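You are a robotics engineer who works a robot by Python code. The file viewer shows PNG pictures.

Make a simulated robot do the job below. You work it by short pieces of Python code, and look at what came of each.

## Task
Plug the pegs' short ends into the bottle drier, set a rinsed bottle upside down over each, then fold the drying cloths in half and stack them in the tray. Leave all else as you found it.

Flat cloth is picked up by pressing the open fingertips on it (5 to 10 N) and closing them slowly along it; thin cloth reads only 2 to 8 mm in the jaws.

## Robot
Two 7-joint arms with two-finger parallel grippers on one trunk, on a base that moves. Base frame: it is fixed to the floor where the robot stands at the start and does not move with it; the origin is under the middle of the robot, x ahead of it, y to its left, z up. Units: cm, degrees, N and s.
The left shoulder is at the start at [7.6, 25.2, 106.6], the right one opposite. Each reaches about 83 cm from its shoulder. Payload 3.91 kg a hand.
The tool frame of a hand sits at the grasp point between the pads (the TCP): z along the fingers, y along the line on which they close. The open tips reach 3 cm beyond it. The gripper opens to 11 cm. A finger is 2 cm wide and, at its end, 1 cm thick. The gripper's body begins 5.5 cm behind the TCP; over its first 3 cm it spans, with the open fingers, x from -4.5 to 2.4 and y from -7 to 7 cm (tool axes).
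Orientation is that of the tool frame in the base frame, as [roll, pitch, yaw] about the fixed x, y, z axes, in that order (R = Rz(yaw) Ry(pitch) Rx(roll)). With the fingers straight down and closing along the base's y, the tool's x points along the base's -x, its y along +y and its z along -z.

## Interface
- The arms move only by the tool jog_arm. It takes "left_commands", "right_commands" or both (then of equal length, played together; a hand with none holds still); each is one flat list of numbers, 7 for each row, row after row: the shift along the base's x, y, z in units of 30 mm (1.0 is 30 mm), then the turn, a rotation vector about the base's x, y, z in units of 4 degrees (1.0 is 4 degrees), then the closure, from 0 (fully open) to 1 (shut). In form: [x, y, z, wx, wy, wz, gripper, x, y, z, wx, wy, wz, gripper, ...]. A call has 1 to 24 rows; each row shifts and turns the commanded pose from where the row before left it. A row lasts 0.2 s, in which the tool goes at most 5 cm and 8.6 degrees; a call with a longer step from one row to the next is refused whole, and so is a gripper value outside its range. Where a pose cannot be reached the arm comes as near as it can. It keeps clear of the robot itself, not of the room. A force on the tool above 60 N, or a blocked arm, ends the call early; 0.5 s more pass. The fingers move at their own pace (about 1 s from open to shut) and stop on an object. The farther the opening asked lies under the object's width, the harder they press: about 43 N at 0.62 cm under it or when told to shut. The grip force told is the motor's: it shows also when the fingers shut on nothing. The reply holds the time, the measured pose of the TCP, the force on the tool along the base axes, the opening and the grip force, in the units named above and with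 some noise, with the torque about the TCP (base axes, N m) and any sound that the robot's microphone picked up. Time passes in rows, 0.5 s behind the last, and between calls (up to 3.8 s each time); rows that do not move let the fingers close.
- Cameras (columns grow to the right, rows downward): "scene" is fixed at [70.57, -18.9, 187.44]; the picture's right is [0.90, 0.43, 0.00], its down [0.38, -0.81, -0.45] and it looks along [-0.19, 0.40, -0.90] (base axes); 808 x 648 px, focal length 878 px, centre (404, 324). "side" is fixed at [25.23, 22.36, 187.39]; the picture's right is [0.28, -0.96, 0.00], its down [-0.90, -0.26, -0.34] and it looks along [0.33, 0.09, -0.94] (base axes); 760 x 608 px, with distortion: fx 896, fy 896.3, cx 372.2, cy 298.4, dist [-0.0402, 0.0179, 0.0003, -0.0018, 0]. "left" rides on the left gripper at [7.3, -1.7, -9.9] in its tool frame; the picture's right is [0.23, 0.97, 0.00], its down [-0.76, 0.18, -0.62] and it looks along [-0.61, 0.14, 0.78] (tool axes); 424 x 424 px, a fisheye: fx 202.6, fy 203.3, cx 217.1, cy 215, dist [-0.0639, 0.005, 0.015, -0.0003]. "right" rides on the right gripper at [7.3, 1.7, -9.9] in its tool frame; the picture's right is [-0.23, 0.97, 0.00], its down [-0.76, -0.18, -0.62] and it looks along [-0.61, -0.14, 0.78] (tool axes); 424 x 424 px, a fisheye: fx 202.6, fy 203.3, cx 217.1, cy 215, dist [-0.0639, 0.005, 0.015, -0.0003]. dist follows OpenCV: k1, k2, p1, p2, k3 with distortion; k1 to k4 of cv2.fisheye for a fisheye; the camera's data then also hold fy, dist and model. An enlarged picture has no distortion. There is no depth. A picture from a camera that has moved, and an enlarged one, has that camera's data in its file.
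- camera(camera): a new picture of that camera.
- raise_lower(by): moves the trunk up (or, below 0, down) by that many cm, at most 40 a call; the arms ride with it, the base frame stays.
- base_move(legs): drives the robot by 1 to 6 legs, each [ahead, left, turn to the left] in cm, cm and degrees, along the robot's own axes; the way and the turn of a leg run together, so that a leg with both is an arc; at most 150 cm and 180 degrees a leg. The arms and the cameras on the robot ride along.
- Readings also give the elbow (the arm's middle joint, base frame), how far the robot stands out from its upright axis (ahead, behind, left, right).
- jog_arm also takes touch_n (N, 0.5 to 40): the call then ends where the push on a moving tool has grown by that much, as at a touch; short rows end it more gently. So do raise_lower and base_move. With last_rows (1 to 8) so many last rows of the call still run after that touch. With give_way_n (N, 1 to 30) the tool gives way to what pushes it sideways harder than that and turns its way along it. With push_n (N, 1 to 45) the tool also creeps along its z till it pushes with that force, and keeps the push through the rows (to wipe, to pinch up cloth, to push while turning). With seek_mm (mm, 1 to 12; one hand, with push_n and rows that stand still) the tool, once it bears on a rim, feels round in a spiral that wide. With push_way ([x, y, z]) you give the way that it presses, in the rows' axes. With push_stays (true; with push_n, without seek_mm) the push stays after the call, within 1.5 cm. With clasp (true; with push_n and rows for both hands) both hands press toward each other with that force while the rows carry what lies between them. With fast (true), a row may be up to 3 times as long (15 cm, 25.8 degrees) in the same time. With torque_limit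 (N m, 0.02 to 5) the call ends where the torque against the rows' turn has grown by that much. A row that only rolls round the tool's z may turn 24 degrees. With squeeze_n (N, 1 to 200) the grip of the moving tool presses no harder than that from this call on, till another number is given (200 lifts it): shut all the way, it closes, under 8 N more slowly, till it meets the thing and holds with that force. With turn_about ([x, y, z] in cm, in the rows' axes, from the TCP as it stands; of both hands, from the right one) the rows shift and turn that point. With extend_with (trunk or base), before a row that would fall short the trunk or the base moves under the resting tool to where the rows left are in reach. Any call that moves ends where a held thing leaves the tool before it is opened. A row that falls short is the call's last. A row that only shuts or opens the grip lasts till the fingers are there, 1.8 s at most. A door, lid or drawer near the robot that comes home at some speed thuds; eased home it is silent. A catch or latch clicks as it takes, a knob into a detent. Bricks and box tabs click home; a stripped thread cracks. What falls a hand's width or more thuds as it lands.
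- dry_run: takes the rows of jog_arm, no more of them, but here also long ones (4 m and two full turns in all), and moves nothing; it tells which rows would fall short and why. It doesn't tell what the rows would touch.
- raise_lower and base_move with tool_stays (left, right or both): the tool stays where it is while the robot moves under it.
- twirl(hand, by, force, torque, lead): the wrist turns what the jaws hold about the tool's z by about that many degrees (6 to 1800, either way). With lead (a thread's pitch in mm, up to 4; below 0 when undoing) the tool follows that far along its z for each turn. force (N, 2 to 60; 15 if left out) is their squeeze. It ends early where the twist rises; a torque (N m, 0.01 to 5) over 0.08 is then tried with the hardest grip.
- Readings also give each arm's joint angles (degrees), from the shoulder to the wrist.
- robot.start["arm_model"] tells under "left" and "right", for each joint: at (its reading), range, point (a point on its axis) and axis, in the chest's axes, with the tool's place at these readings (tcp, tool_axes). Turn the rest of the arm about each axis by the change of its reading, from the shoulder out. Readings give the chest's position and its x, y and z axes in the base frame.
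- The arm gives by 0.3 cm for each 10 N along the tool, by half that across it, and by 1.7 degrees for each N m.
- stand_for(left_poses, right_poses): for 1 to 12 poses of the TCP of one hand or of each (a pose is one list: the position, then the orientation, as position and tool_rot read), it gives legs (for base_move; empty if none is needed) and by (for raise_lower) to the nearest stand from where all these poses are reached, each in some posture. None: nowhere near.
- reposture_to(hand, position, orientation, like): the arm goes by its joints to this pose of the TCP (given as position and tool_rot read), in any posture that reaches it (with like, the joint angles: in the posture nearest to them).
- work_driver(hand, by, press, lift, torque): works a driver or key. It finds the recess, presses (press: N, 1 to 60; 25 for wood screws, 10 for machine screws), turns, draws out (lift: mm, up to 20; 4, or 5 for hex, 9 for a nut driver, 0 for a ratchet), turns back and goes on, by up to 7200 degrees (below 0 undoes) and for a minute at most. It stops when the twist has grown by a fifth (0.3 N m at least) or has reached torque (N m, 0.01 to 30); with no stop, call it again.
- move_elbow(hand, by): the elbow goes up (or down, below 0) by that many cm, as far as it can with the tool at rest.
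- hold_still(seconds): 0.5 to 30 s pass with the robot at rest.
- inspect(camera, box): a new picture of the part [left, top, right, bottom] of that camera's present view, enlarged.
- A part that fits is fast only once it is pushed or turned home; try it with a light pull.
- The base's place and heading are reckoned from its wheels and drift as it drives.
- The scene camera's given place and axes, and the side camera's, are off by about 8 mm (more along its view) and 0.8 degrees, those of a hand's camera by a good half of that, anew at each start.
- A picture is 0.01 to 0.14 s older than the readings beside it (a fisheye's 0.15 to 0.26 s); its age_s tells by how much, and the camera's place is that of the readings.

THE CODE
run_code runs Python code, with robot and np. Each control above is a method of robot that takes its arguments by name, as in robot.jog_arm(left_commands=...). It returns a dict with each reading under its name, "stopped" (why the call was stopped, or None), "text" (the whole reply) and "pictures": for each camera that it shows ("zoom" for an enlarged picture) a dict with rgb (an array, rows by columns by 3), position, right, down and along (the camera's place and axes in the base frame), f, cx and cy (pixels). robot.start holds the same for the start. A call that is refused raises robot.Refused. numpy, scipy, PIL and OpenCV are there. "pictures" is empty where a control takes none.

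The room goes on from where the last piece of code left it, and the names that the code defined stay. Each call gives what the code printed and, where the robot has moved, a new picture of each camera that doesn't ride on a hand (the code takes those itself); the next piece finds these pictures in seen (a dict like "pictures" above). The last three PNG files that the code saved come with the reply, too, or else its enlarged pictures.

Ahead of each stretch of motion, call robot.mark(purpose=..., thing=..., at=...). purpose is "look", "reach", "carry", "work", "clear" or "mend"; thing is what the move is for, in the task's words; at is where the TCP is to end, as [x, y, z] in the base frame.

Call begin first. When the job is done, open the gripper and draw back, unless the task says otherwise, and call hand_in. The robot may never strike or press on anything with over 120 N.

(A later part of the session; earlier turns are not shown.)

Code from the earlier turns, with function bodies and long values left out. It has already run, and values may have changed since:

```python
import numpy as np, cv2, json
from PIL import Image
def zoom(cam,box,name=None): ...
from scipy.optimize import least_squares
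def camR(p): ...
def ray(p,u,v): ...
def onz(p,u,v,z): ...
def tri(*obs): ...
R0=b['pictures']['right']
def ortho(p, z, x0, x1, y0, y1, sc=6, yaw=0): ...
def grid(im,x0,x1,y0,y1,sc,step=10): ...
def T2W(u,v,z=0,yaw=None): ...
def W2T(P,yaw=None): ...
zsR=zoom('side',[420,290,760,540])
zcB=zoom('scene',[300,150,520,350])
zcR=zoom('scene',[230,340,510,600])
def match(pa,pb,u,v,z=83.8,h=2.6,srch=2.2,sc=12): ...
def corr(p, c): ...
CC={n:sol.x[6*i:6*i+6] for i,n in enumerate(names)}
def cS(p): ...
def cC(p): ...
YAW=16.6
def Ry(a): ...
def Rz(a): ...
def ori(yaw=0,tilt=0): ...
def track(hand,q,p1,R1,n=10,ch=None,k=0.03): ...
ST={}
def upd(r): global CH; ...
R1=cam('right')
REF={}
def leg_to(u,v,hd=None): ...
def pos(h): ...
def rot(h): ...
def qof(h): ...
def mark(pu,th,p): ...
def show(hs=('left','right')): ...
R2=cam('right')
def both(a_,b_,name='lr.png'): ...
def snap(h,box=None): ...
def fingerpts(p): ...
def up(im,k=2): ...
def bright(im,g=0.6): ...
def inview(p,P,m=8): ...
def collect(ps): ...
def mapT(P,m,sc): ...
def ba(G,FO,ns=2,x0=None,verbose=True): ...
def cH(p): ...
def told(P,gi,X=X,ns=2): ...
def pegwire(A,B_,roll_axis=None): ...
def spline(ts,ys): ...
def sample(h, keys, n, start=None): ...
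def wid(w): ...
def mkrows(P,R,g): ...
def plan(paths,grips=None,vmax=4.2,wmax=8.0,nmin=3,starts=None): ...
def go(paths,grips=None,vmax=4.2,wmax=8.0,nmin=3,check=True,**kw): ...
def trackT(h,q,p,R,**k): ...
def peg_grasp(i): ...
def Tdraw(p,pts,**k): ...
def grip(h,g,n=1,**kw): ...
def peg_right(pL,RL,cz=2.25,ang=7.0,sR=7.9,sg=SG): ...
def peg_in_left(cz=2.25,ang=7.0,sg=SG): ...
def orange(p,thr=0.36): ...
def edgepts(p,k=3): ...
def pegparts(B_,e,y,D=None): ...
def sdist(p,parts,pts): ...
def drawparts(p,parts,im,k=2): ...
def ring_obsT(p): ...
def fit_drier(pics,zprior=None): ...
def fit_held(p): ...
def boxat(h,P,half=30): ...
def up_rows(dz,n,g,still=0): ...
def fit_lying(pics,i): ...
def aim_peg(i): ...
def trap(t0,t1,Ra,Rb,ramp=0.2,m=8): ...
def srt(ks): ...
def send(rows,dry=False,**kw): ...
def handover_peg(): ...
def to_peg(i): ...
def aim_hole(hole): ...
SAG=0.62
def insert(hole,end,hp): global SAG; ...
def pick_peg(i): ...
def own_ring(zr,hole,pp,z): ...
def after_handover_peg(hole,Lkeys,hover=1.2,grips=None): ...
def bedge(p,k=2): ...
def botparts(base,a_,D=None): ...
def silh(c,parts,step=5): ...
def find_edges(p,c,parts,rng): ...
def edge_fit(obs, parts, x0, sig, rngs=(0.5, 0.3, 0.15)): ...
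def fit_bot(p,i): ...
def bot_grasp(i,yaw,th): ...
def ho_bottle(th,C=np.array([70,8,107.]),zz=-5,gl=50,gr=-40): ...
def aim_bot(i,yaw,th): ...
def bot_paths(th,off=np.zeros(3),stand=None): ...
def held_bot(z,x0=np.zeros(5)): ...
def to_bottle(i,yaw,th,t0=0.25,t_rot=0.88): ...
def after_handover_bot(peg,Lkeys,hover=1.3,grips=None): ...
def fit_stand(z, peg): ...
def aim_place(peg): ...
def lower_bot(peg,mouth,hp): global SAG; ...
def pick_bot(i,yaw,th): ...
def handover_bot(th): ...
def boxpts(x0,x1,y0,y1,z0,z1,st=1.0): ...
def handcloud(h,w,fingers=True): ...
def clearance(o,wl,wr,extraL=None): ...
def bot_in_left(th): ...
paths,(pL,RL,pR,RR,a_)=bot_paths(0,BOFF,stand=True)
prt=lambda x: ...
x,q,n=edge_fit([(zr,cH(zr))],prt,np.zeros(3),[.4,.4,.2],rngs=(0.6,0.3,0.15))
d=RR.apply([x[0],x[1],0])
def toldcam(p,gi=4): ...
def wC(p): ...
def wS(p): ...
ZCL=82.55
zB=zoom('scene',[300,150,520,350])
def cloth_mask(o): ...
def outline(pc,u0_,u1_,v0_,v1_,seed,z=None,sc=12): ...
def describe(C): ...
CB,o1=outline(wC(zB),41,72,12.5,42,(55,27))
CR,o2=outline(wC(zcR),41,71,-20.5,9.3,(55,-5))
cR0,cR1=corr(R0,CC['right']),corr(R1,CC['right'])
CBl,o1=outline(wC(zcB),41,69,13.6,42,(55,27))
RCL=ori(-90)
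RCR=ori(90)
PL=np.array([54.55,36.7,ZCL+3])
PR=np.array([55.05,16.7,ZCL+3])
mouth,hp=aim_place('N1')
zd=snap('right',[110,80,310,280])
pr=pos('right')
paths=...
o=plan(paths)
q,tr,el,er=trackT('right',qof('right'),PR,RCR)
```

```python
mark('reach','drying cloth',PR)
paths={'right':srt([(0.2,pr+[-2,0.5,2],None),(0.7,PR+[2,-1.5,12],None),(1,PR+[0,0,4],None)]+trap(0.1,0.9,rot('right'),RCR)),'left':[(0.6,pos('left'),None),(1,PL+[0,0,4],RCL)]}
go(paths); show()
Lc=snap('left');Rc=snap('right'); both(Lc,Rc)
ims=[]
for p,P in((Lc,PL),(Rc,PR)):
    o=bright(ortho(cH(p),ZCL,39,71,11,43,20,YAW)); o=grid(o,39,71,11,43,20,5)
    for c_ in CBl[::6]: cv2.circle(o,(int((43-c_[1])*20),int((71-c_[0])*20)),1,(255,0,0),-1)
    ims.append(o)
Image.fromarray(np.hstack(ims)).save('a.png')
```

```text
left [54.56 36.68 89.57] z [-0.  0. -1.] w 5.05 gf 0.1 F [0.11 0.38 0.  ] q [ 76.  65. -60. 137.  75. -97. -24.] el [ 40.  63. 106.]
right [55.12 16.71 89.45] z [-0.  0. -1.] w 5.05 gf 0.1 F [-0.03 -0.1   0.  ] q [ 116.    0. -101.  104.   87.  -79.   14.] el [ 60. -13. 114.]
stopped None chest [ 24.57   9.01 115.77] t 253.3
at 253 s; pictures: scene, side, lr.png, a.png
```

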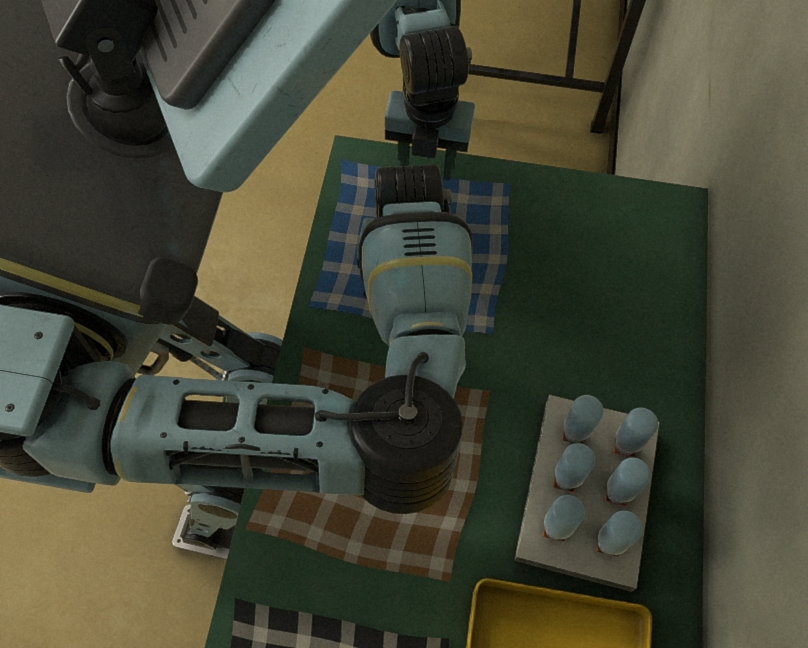

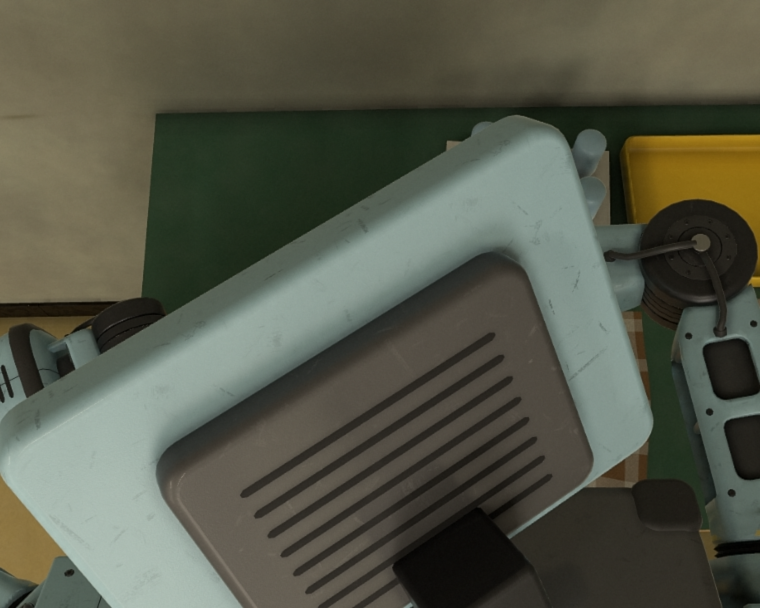

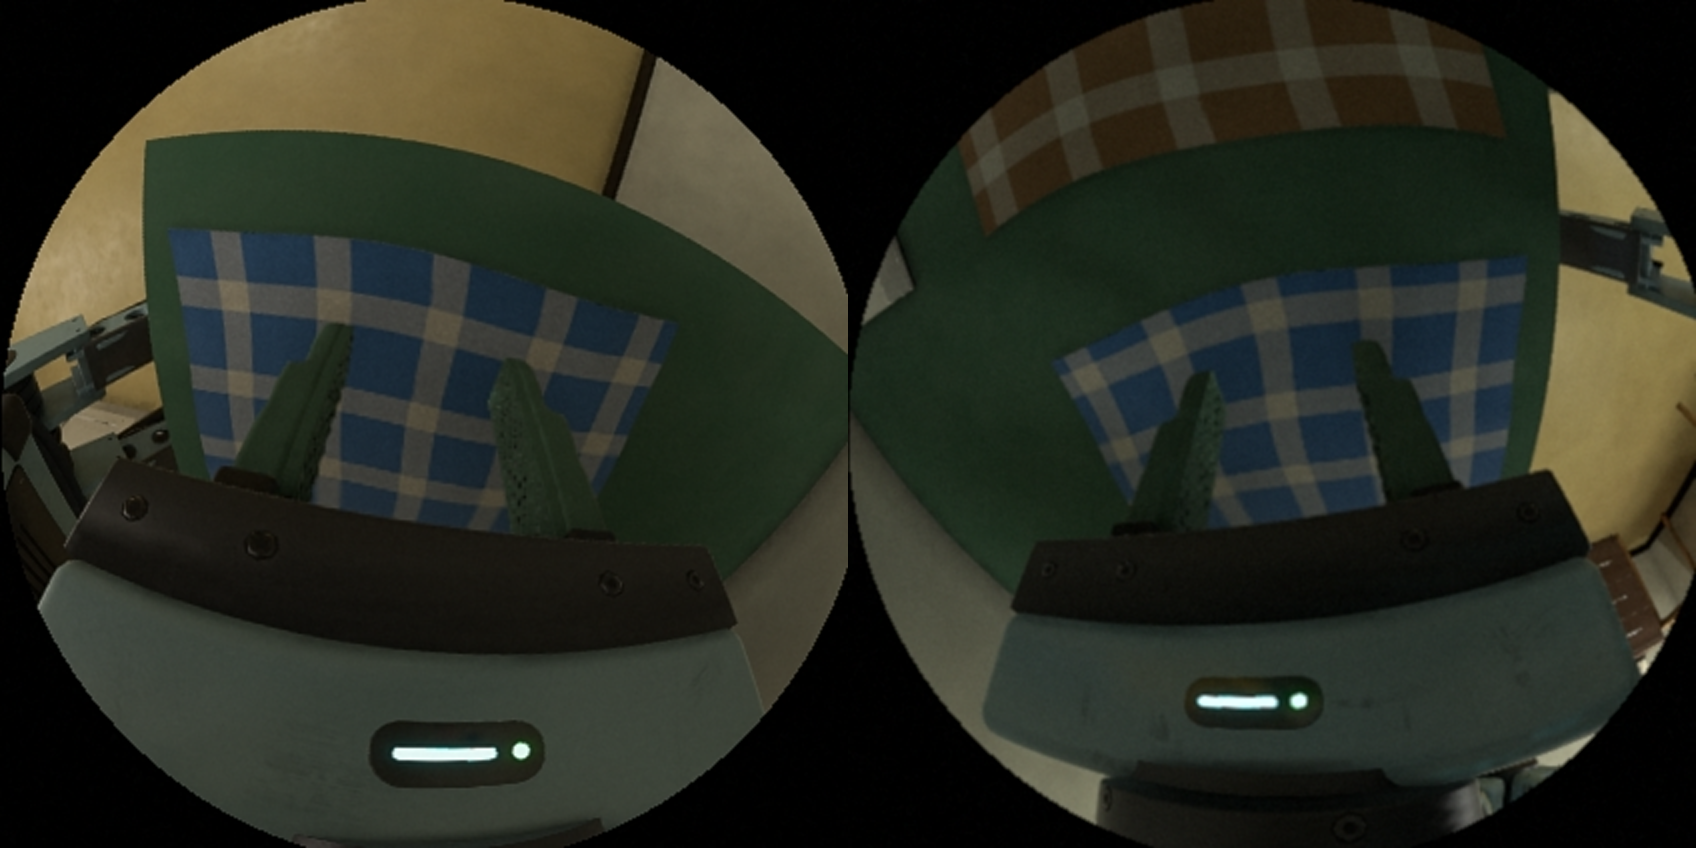

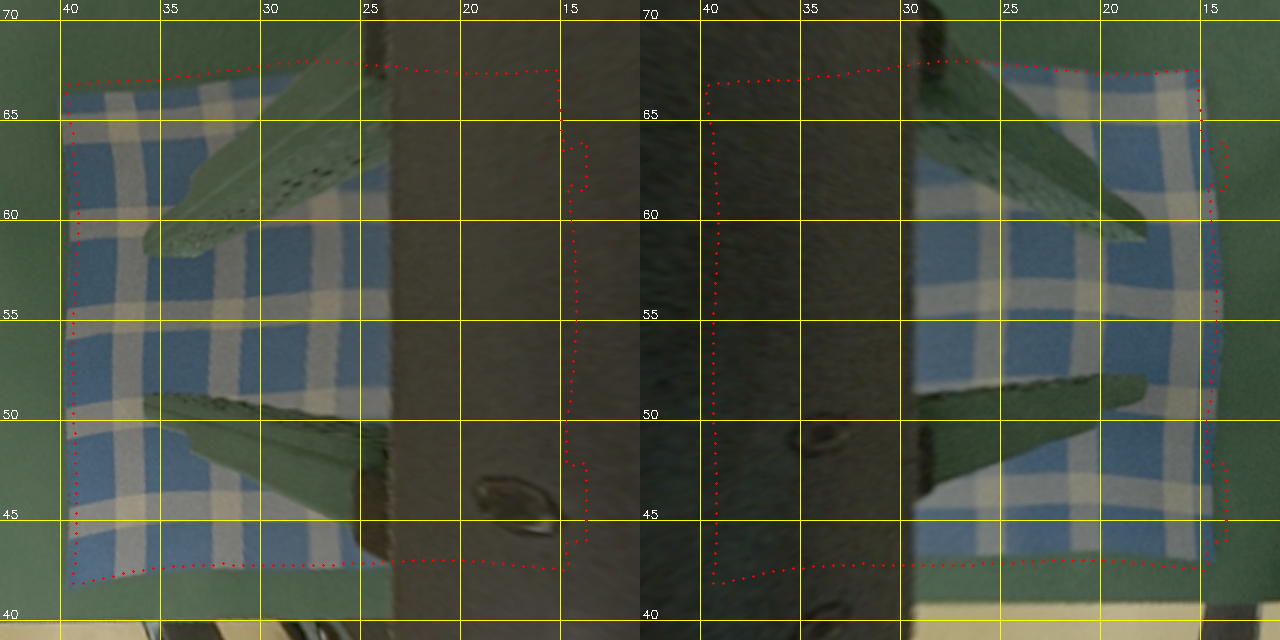

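```python
PL=np.array([54.3,37.2,ZCL+3]); PR=np.array([55.3,16.4,ZCL+3])
def pinch(PL,PR,w0=5.0,f=7,RL=None,RR=None):
    mark('reach','drying cloth',PR)
    go({'left':[(1,PL+[0,0,0.4],RL or RCL)],'right':[(1,PR+[0,0,0.4],RR or RCR)]},nmin=4,squeeze_n=200)
    rw=np.zeros((5,7)); rw[:,6]=wid(w0)
    mark('work','drying cloth',PR)
    send({'left':rw,'right':rw},push_n=f); show()
    assert min(ST['left_force'][2],ST['right_force'][2])>3
    rw=np.zeros((11,7)); rw[:,6]=np.r_[np.linspace(wid(w0),1,10)[1:],1,1]
    send({'left':rw,'right':rw},push_n=f); show()
pinch(PL,PR)
def look2(box=(110,90,330,310)):
    a1=snap('left',list(box)); a2=snap('right',list(box)); Image.fromarray(np.hstack([up(bright(x['rgb'])) for x in(a1,a2)])).save('a.png'); return a1,a2
_=look2()
```

```text
left [54.26 37.24 85.35] z [ 0.  0. -1.] w 5.05 gf 0.1 F [0.15 1.21 8.4 ] q [ 71.  66. -63. 135.  68. -92. -26.] el [ 38.  64. 105.]
right [55.29 16.46 85.44] z [ 0.01  0.   -1.  ] w 5.05 gf 0.1 F [-0.14 -0.48  7.7 ] q [ 112.    0. -105.  102.   83.  -77.   14.] el [ 60. -13. 112.]
stopped None chest [ 24.49   8.95 115.78] t 255.6
left [54.18 37.14 85.36] z [ 0. -0. -1.] w 0.22 gf 43.2 F [-1.78 -0.72  6.1 ] q [ 71.  66. -63. 135.  68. -91. -26.] el [ 38.  64. 105.]
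right [55.43 16.51 85.42] z [ 0.01 -0.01 -1.  ] w 0.19 gf 42.7 F [3.26 0.07 6.6 ] q [ 112.   -0. -105.  102.   83.  -77.   14.] el [ 60. -13. 112.]
stopped None chest [ 24.53   8.96 115.76] t 259.8
at 260 s; pictures: scene, side, a.png
```

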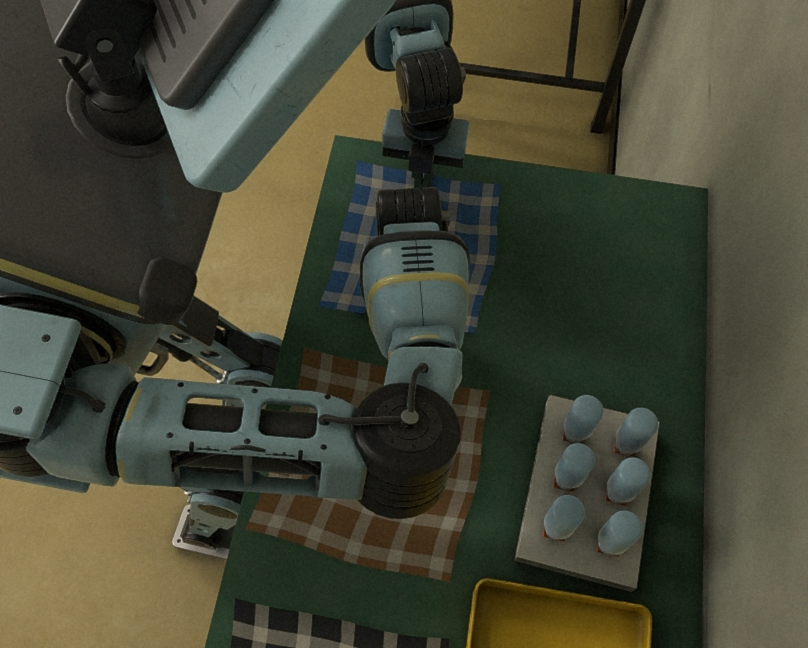

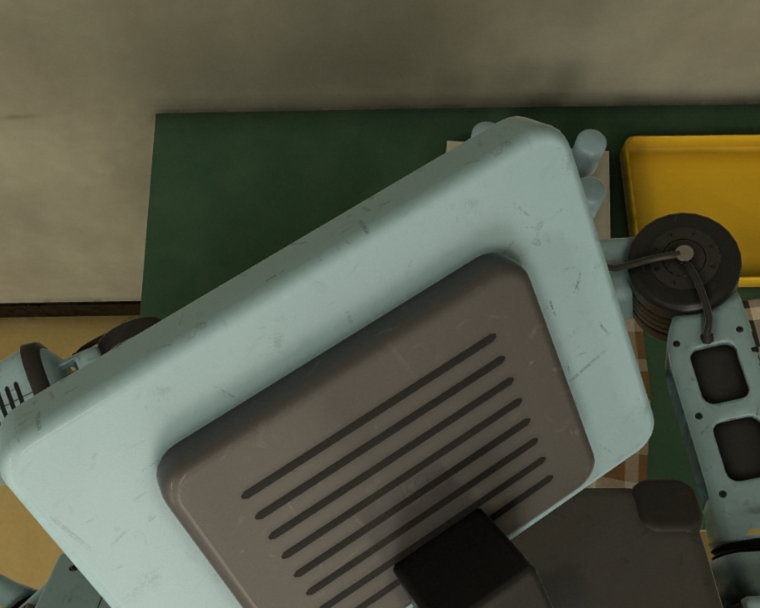

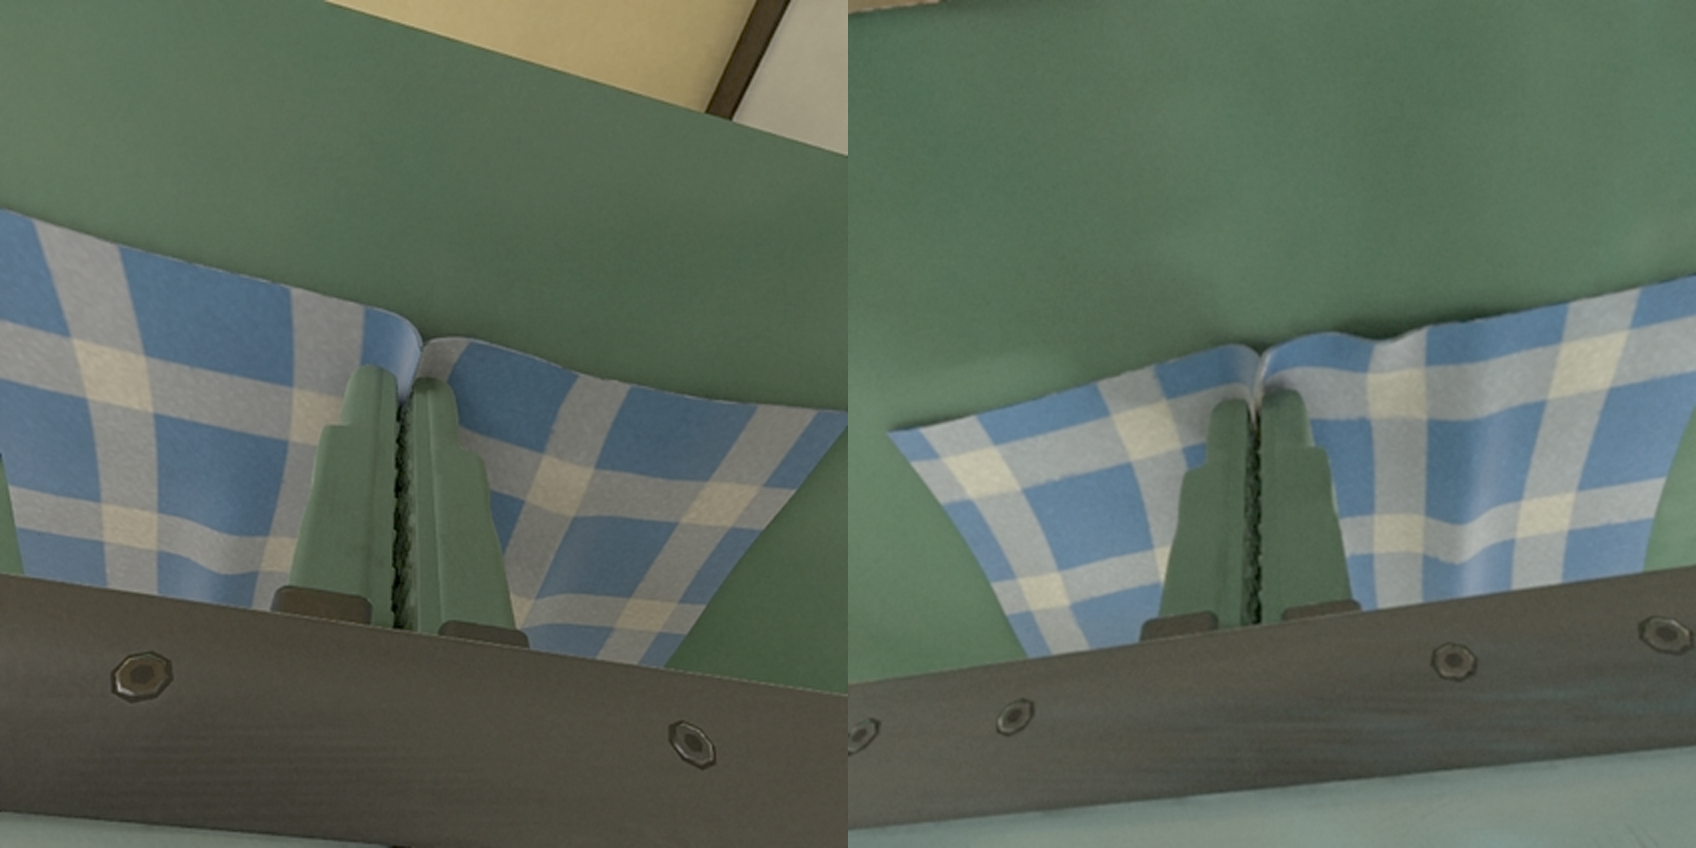

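```python
pl,pr=pos('left'),pos('right'); Dv=np.linalg.norm((pl-pr)[:2]); c=(pl+pr)/2; print(Dv,c)
mark('work','drying cloth',c+[0,-Dv/2,15])
go({'left':[(0.3,pl+[0,0,4],None),(1,c+[0.3,Dv/2,15.2],RCL)],'right':[(0.3,pr+[0,0,4],None),(1,c+[0.3,-Dv/2,15.2],RCR)]},nmin=14); show()
a1,a2=look2((90,70,350,330)); z=zoom('scene',[300,100,540,340],'b.png')
```

```text
20.66437030252797 [54.8  26.83 85.39]
left [ 55.25  37.23 100.35] z [ 0.    0.01 -1.  ] w 0.22 gf 42.8 F [ 0.29 -0.09 -0.2 ] q [  94.   65.  -54.  136.   94. -107.  -21.] el [ 42.  63. 110.]
right [ 54.9   16.4  100.24] z [-0.  0. -1.] w 0.19 gf 42.8 F [ 0.05  0.51 -0.1 ] q [125.   2. -90. 106.  99. -88.  14.] el [ 60. -14. 120.]
stopped None chest [ 24.64   9.   115.5 ] t 263.1
at 264 s; pictures: scene, side, a.png, b.png
```

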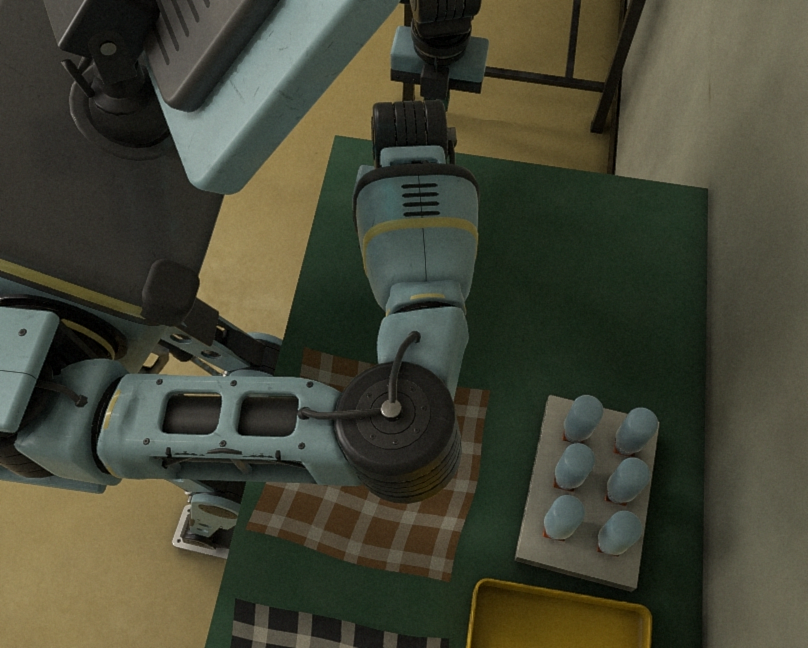

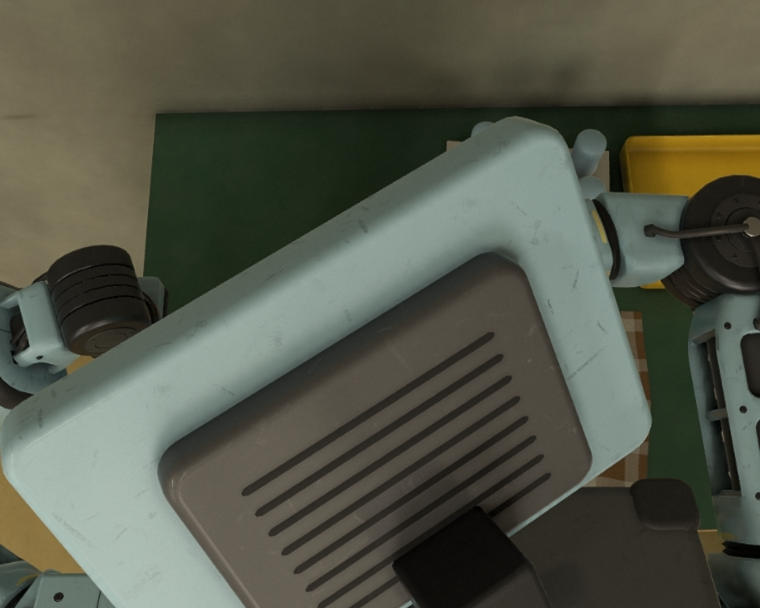

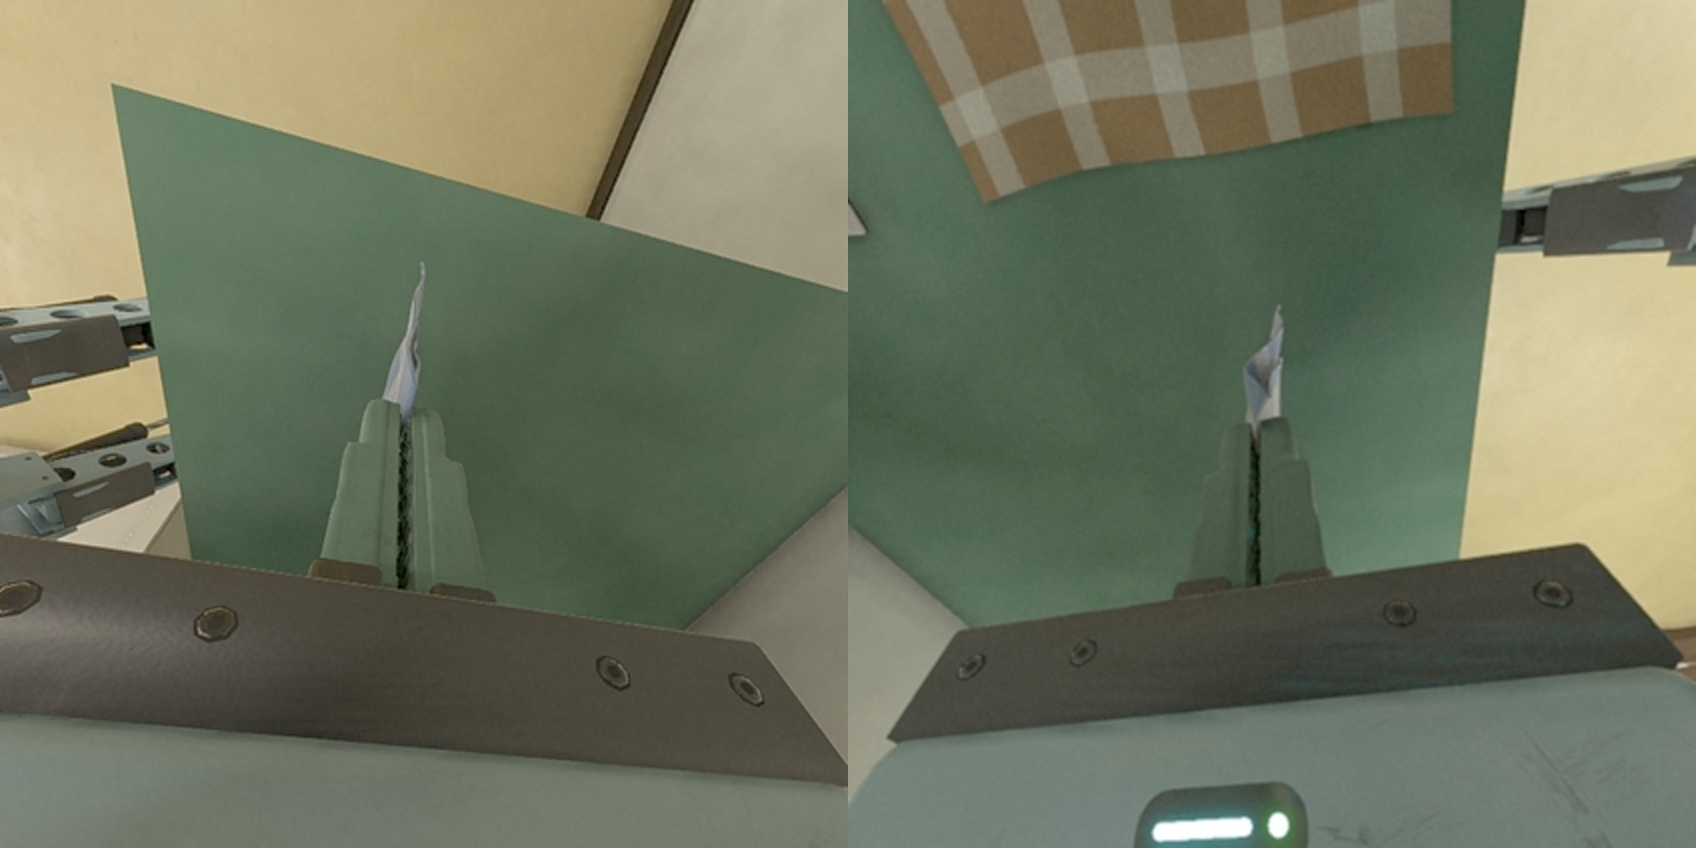

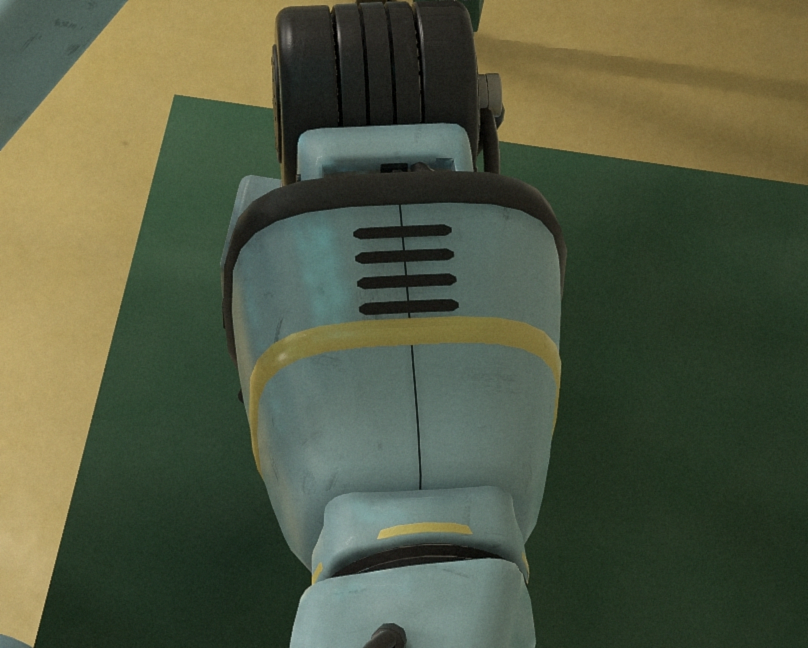

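```python
lg=leg_to(20.6,-21,16.6); print(lg)
mark('carry','drying cloth',pos('right')+[0,-30,0])
r=upd(robot.base_move(legs=[lg])); show(); print(W2T(ST['robot x, y, heading']),ST['stands out'])
Lc=snap('left');Rc=snap('right'); both(Lc,Rc)
```

```text
[-0.05497028389018404, -30.009539514562803, -0.1999999999999993]
left [ 55.25   7.13 100.34] z [ 0.    0.01 -1.  ] w 0.22 gf 43.7 F [ 0.06  0.19 -0.3 ] q [  94.   65.  -55.  136.   94. -107.  -21.] el [ 42.  33. 110.]
right [ 54.89 -13.71 100.23] z [-0.  0. -1.] w 0.19 gf 43.1 F [ 0.24  0.45 -0.1 ] q [125.   2. -90. 106.  99. -88.  14.] el [ 59. -44. 120.]
stopped None chest [ 24.58 -21.   115.51] t 267.1
[ 19.95 -21.16  17.  ] [46.0, 29.0, 61.0, 31.0]
at 267 s; pictures: scene, side, lr.png
```

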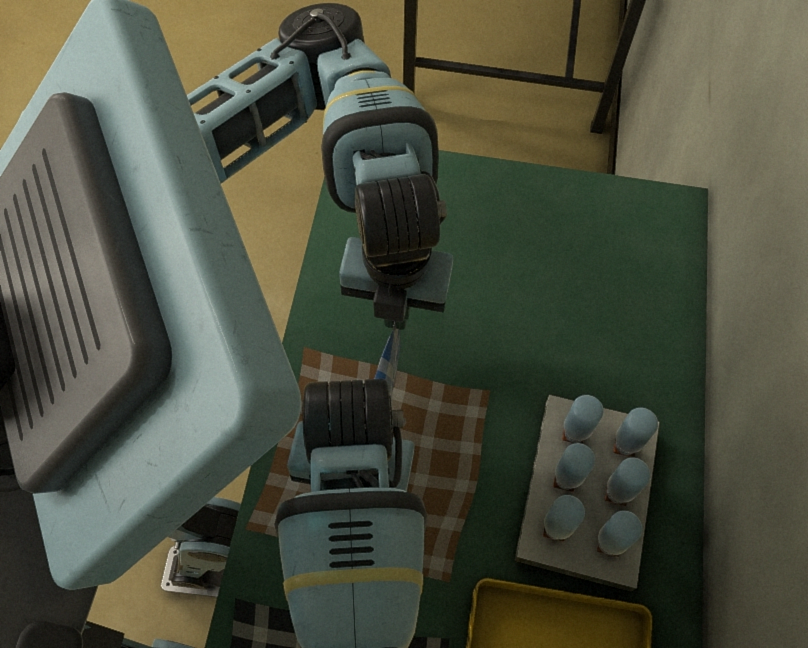

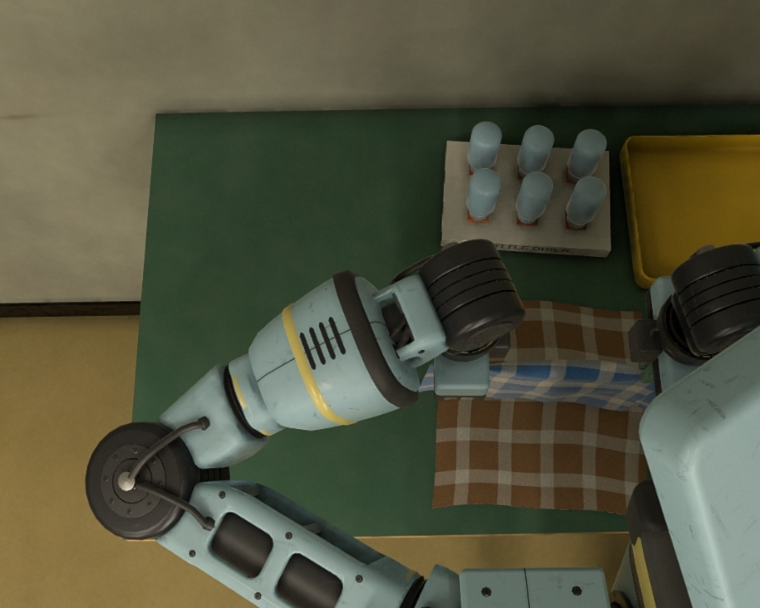

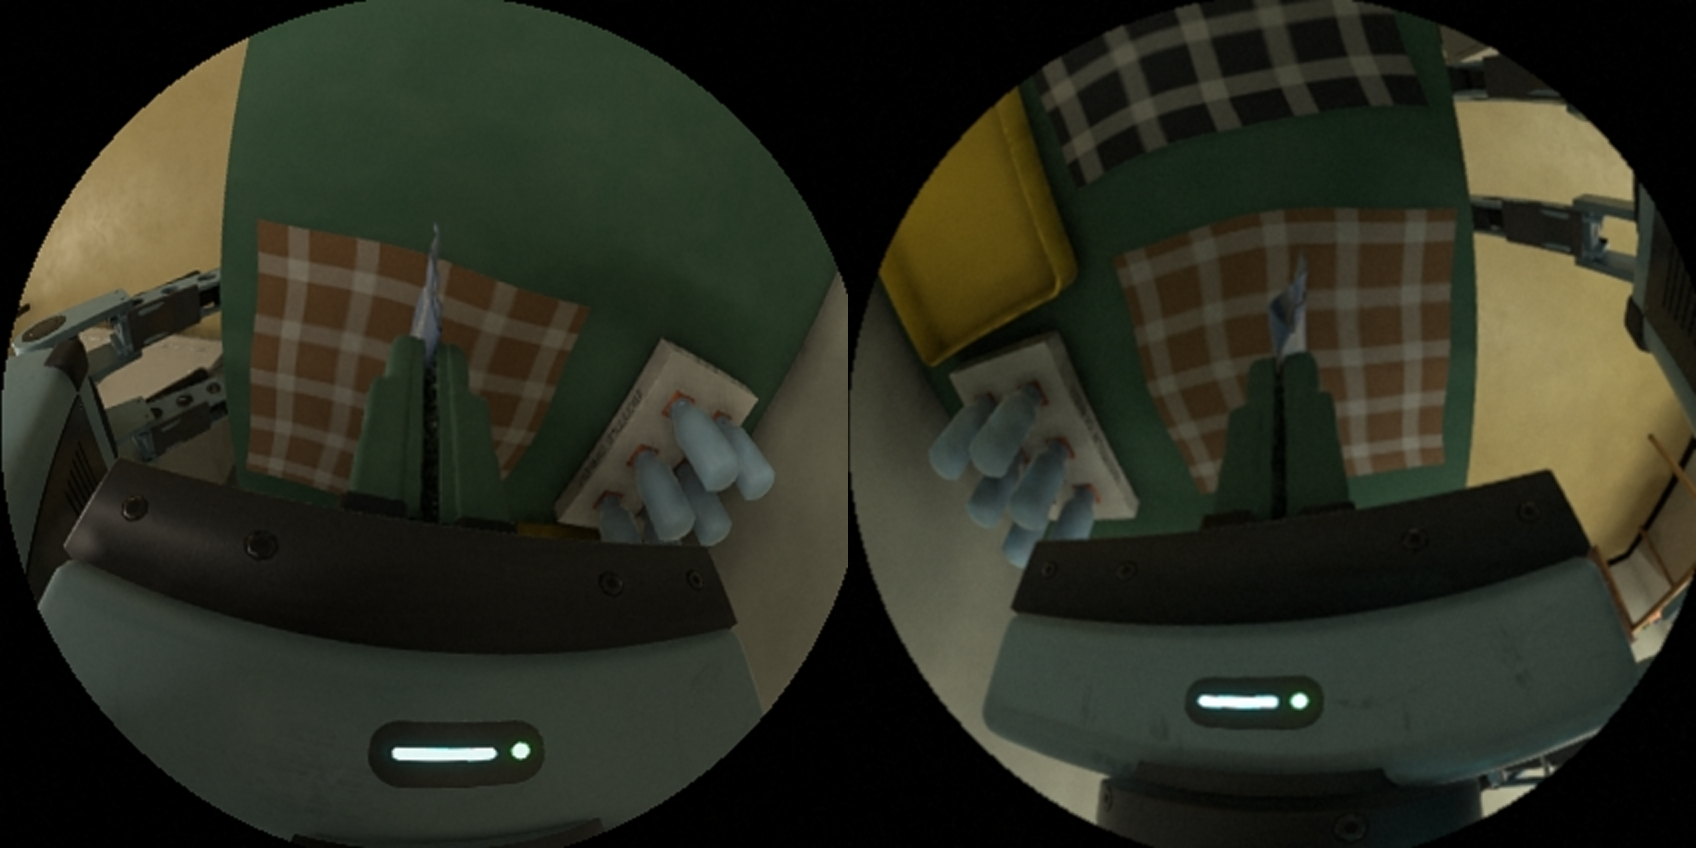

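```python
refC=wC(zcR)
def register(p,ref=refC,us=np.arange(45.5,65,2.5),vs=np.arange(-13.5,5,2.5),z=ZCL,thr=0.88):
    c=cH(p); ob=[]
    for u in us:
        for v in vs:
            if not inview(c,T2W(u,v,z)): continue
            q,m=match(ref,c,u,v,z=z,srch=2.0)
            if m>thr: ob.append((np.array([u,v,z]),ray(c,*q)))
    c0=np.array([55,-5,z]); tf=lambda P,x:c0+Rz(x[3]).apply(P-c0)+x[:3]
    so=least_squares(lambda x:np.concatenate([np.cross(T2W(*tf(P,x))-o,d)/0.08 for P,(o,d) in ob]),np.zeros(4),loss='cauchy')
    print(p['hand'],so.x,len(ob),np.median(np.abs(so.fun)).round(2)); return lambda P:tf(np.array(P,float),so.x)
tfL=register(Lc); tfR=register(Rc)
# tray from the first pictures
sT,cT=wS(REF['sT']),wC(REF['cT'])
P1,e1=tri((sT,352,532),(cT,892-760,424)); P2,e2=tri((sT,300,63),(cT,1462-760,514)); print(W2T(P1),e1,W2T(P2),e2)
R2['hand']='right'
ims=[grid(bright(ortho(c,zz,64,96,-55,-12,16,YAW)),64,96,-55,-12,16,5) for c,zz in((sT,86.0),(cH(R2),86.3),(sT,82.7),(cH(R2),83.0))]
Image.fromarray(np.vstack([np.hstack(ims[:2]),np.hstack(ims[2:])])).save('a.png')
zoom('side',[400,300,690,480],'b.png'); zoom('side',[430,110,630,270],'c.png');
```

```text
left [-0.72 -0.06 -0.27 -0.03] 29 0.18
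right [ 0.05 -0.72 -0.24  0.2 ] 31 0.24
[ 69.94 -17.51  85.61] [0.02, 0.02] [ 88.67 -17.26  86.57] [0.05, 0.05]
at 268 s; pictures: a.png, b.png, c.png
```

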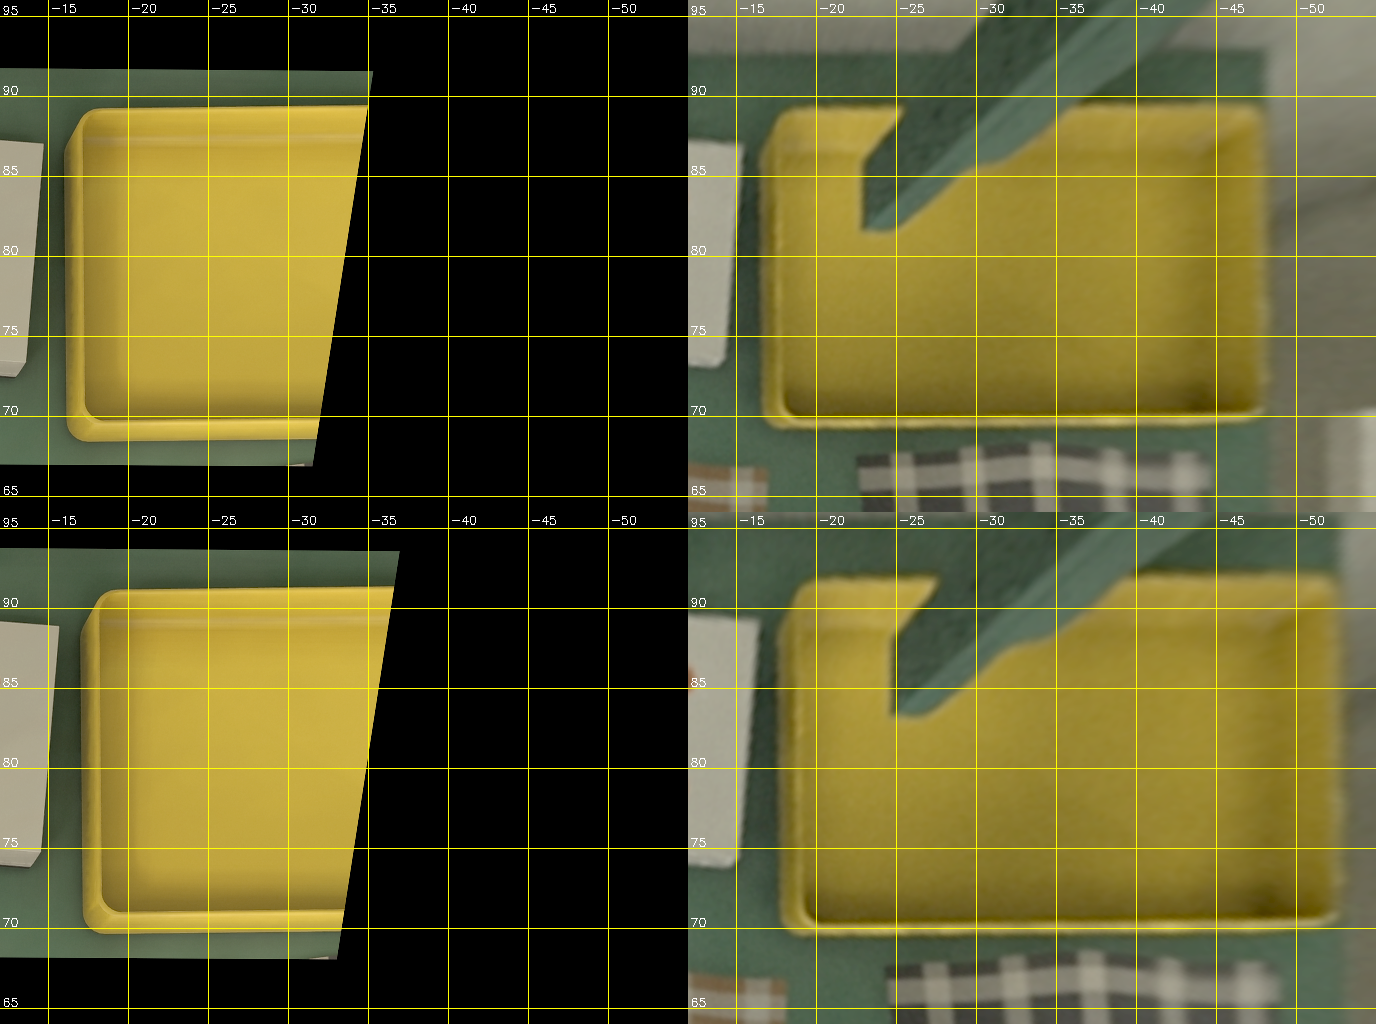

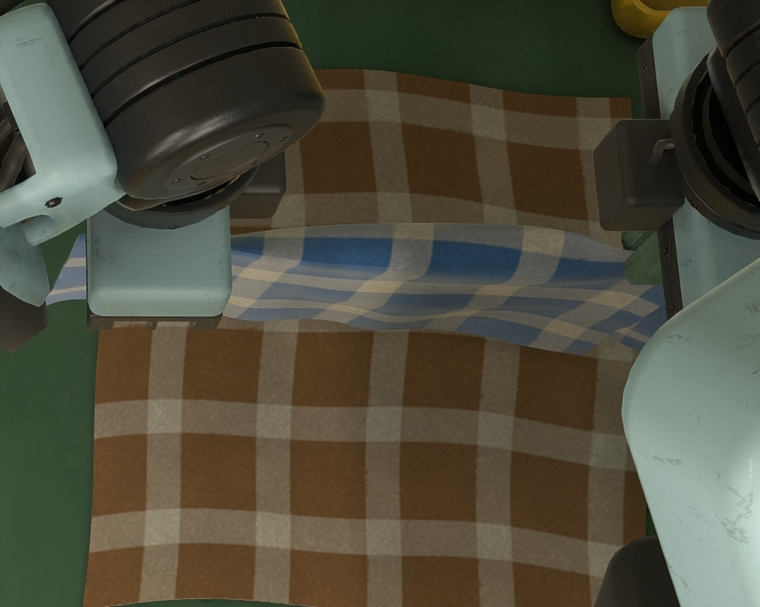

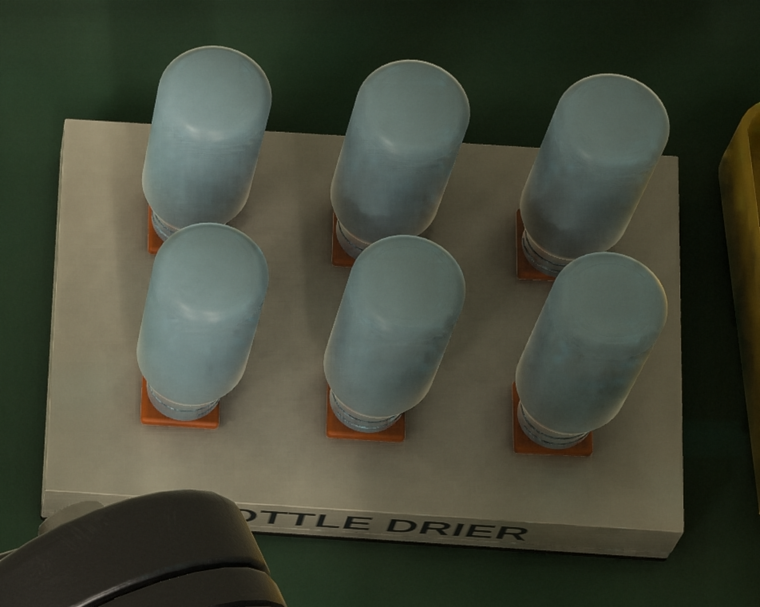

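```python
OL=np.array([-0.72,-0.06,0]); OR_=np.array([0.05,-0.72,0]); TV=-32.6; ZF=82.8
def tiltR(R,t): return Ry(-t)*R
def tip2tcp(p,t): return np.array(p,float)-3*np.array([np.sin(np.radians(t)),0,-np.cos(np.radians(t))])
def pairkeys(keys,D):
    # keys: (t,u,vc,ztip,tilt) in the table map; D: told distance between the hands
    h=(D-(OL[1]-OR_[1]))/2; out={'left':[],'right':[]}
    for t,u,vc,z,tl in keys:
        out['left'].append((t,tip2tcp([u,vc+h,z],tl)+OL,tiltR(RCL,tl))); out['right'].append((t,tip2tcp([u,vc-h,z],tl)+OR_,tiltR(RCR,tl)))
    return out
Dv=20.75
paths=pairkeys([(0.42,60,TV+6,99,8),(0.68,73,TV,99.5,22),(1,87.0,TV,95.0,35)],Dv)
o=plan(paths,vmax=3.6); print(len(o['left'][2]),send({h:o[h][2] for h in o},dry=True))
for h in o:
    q=qof(h); els=[]
    for P,R in zip(o[h][0][1:],o[h][1][1:]):
        qs,el,er=track(h,q,T2W(*P),Rz(YAW)*R,n=1); q=qs[-1]; els.append(W2T(el[-1]))
    print(h,q.round(0),np.min(els,0),np.max(els,0))
mark('carry','drying cloth',o['right'][0][-1])
go(paths,vmax=3.6); show()
Lc=snap('left');Rc=snap('right'); both(Lc,Rc)
```

```text
22 every row is in reach
left [117.   6. -94.  75.  58. -75. -15.] [ 42.65   4.86 110.18] [ 59.73  33.02 118.34]
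right [115.  41. -92.  94.  60. -68. -31.] [ 49.   -70.46 114.34] [ 59.41 -44.94 120.57]
left [ 84.59 -22.49  97.41] z [ 0.57  0.   -0.82] w 0.22 gf 43.0 F [ 0.   0.  -0.1] q [115.   6. -92.  75.  56. -76. -17.] el [ 60.   5. 114.]
right [ 85.32 -43.3   97.47] z [ 0.57  0.   -0.82] w 0.19 gf 42.7 F [ 0.3   0.64 -0.2 ] q [117.  41. -95.  94.  61. -66. -30.] el [ 53. -66. 115.]
stopped None chest [ 24.54 -20.89 115.6 ] t 272.5
at 273 s; pictures: scene, side, lr.png
```

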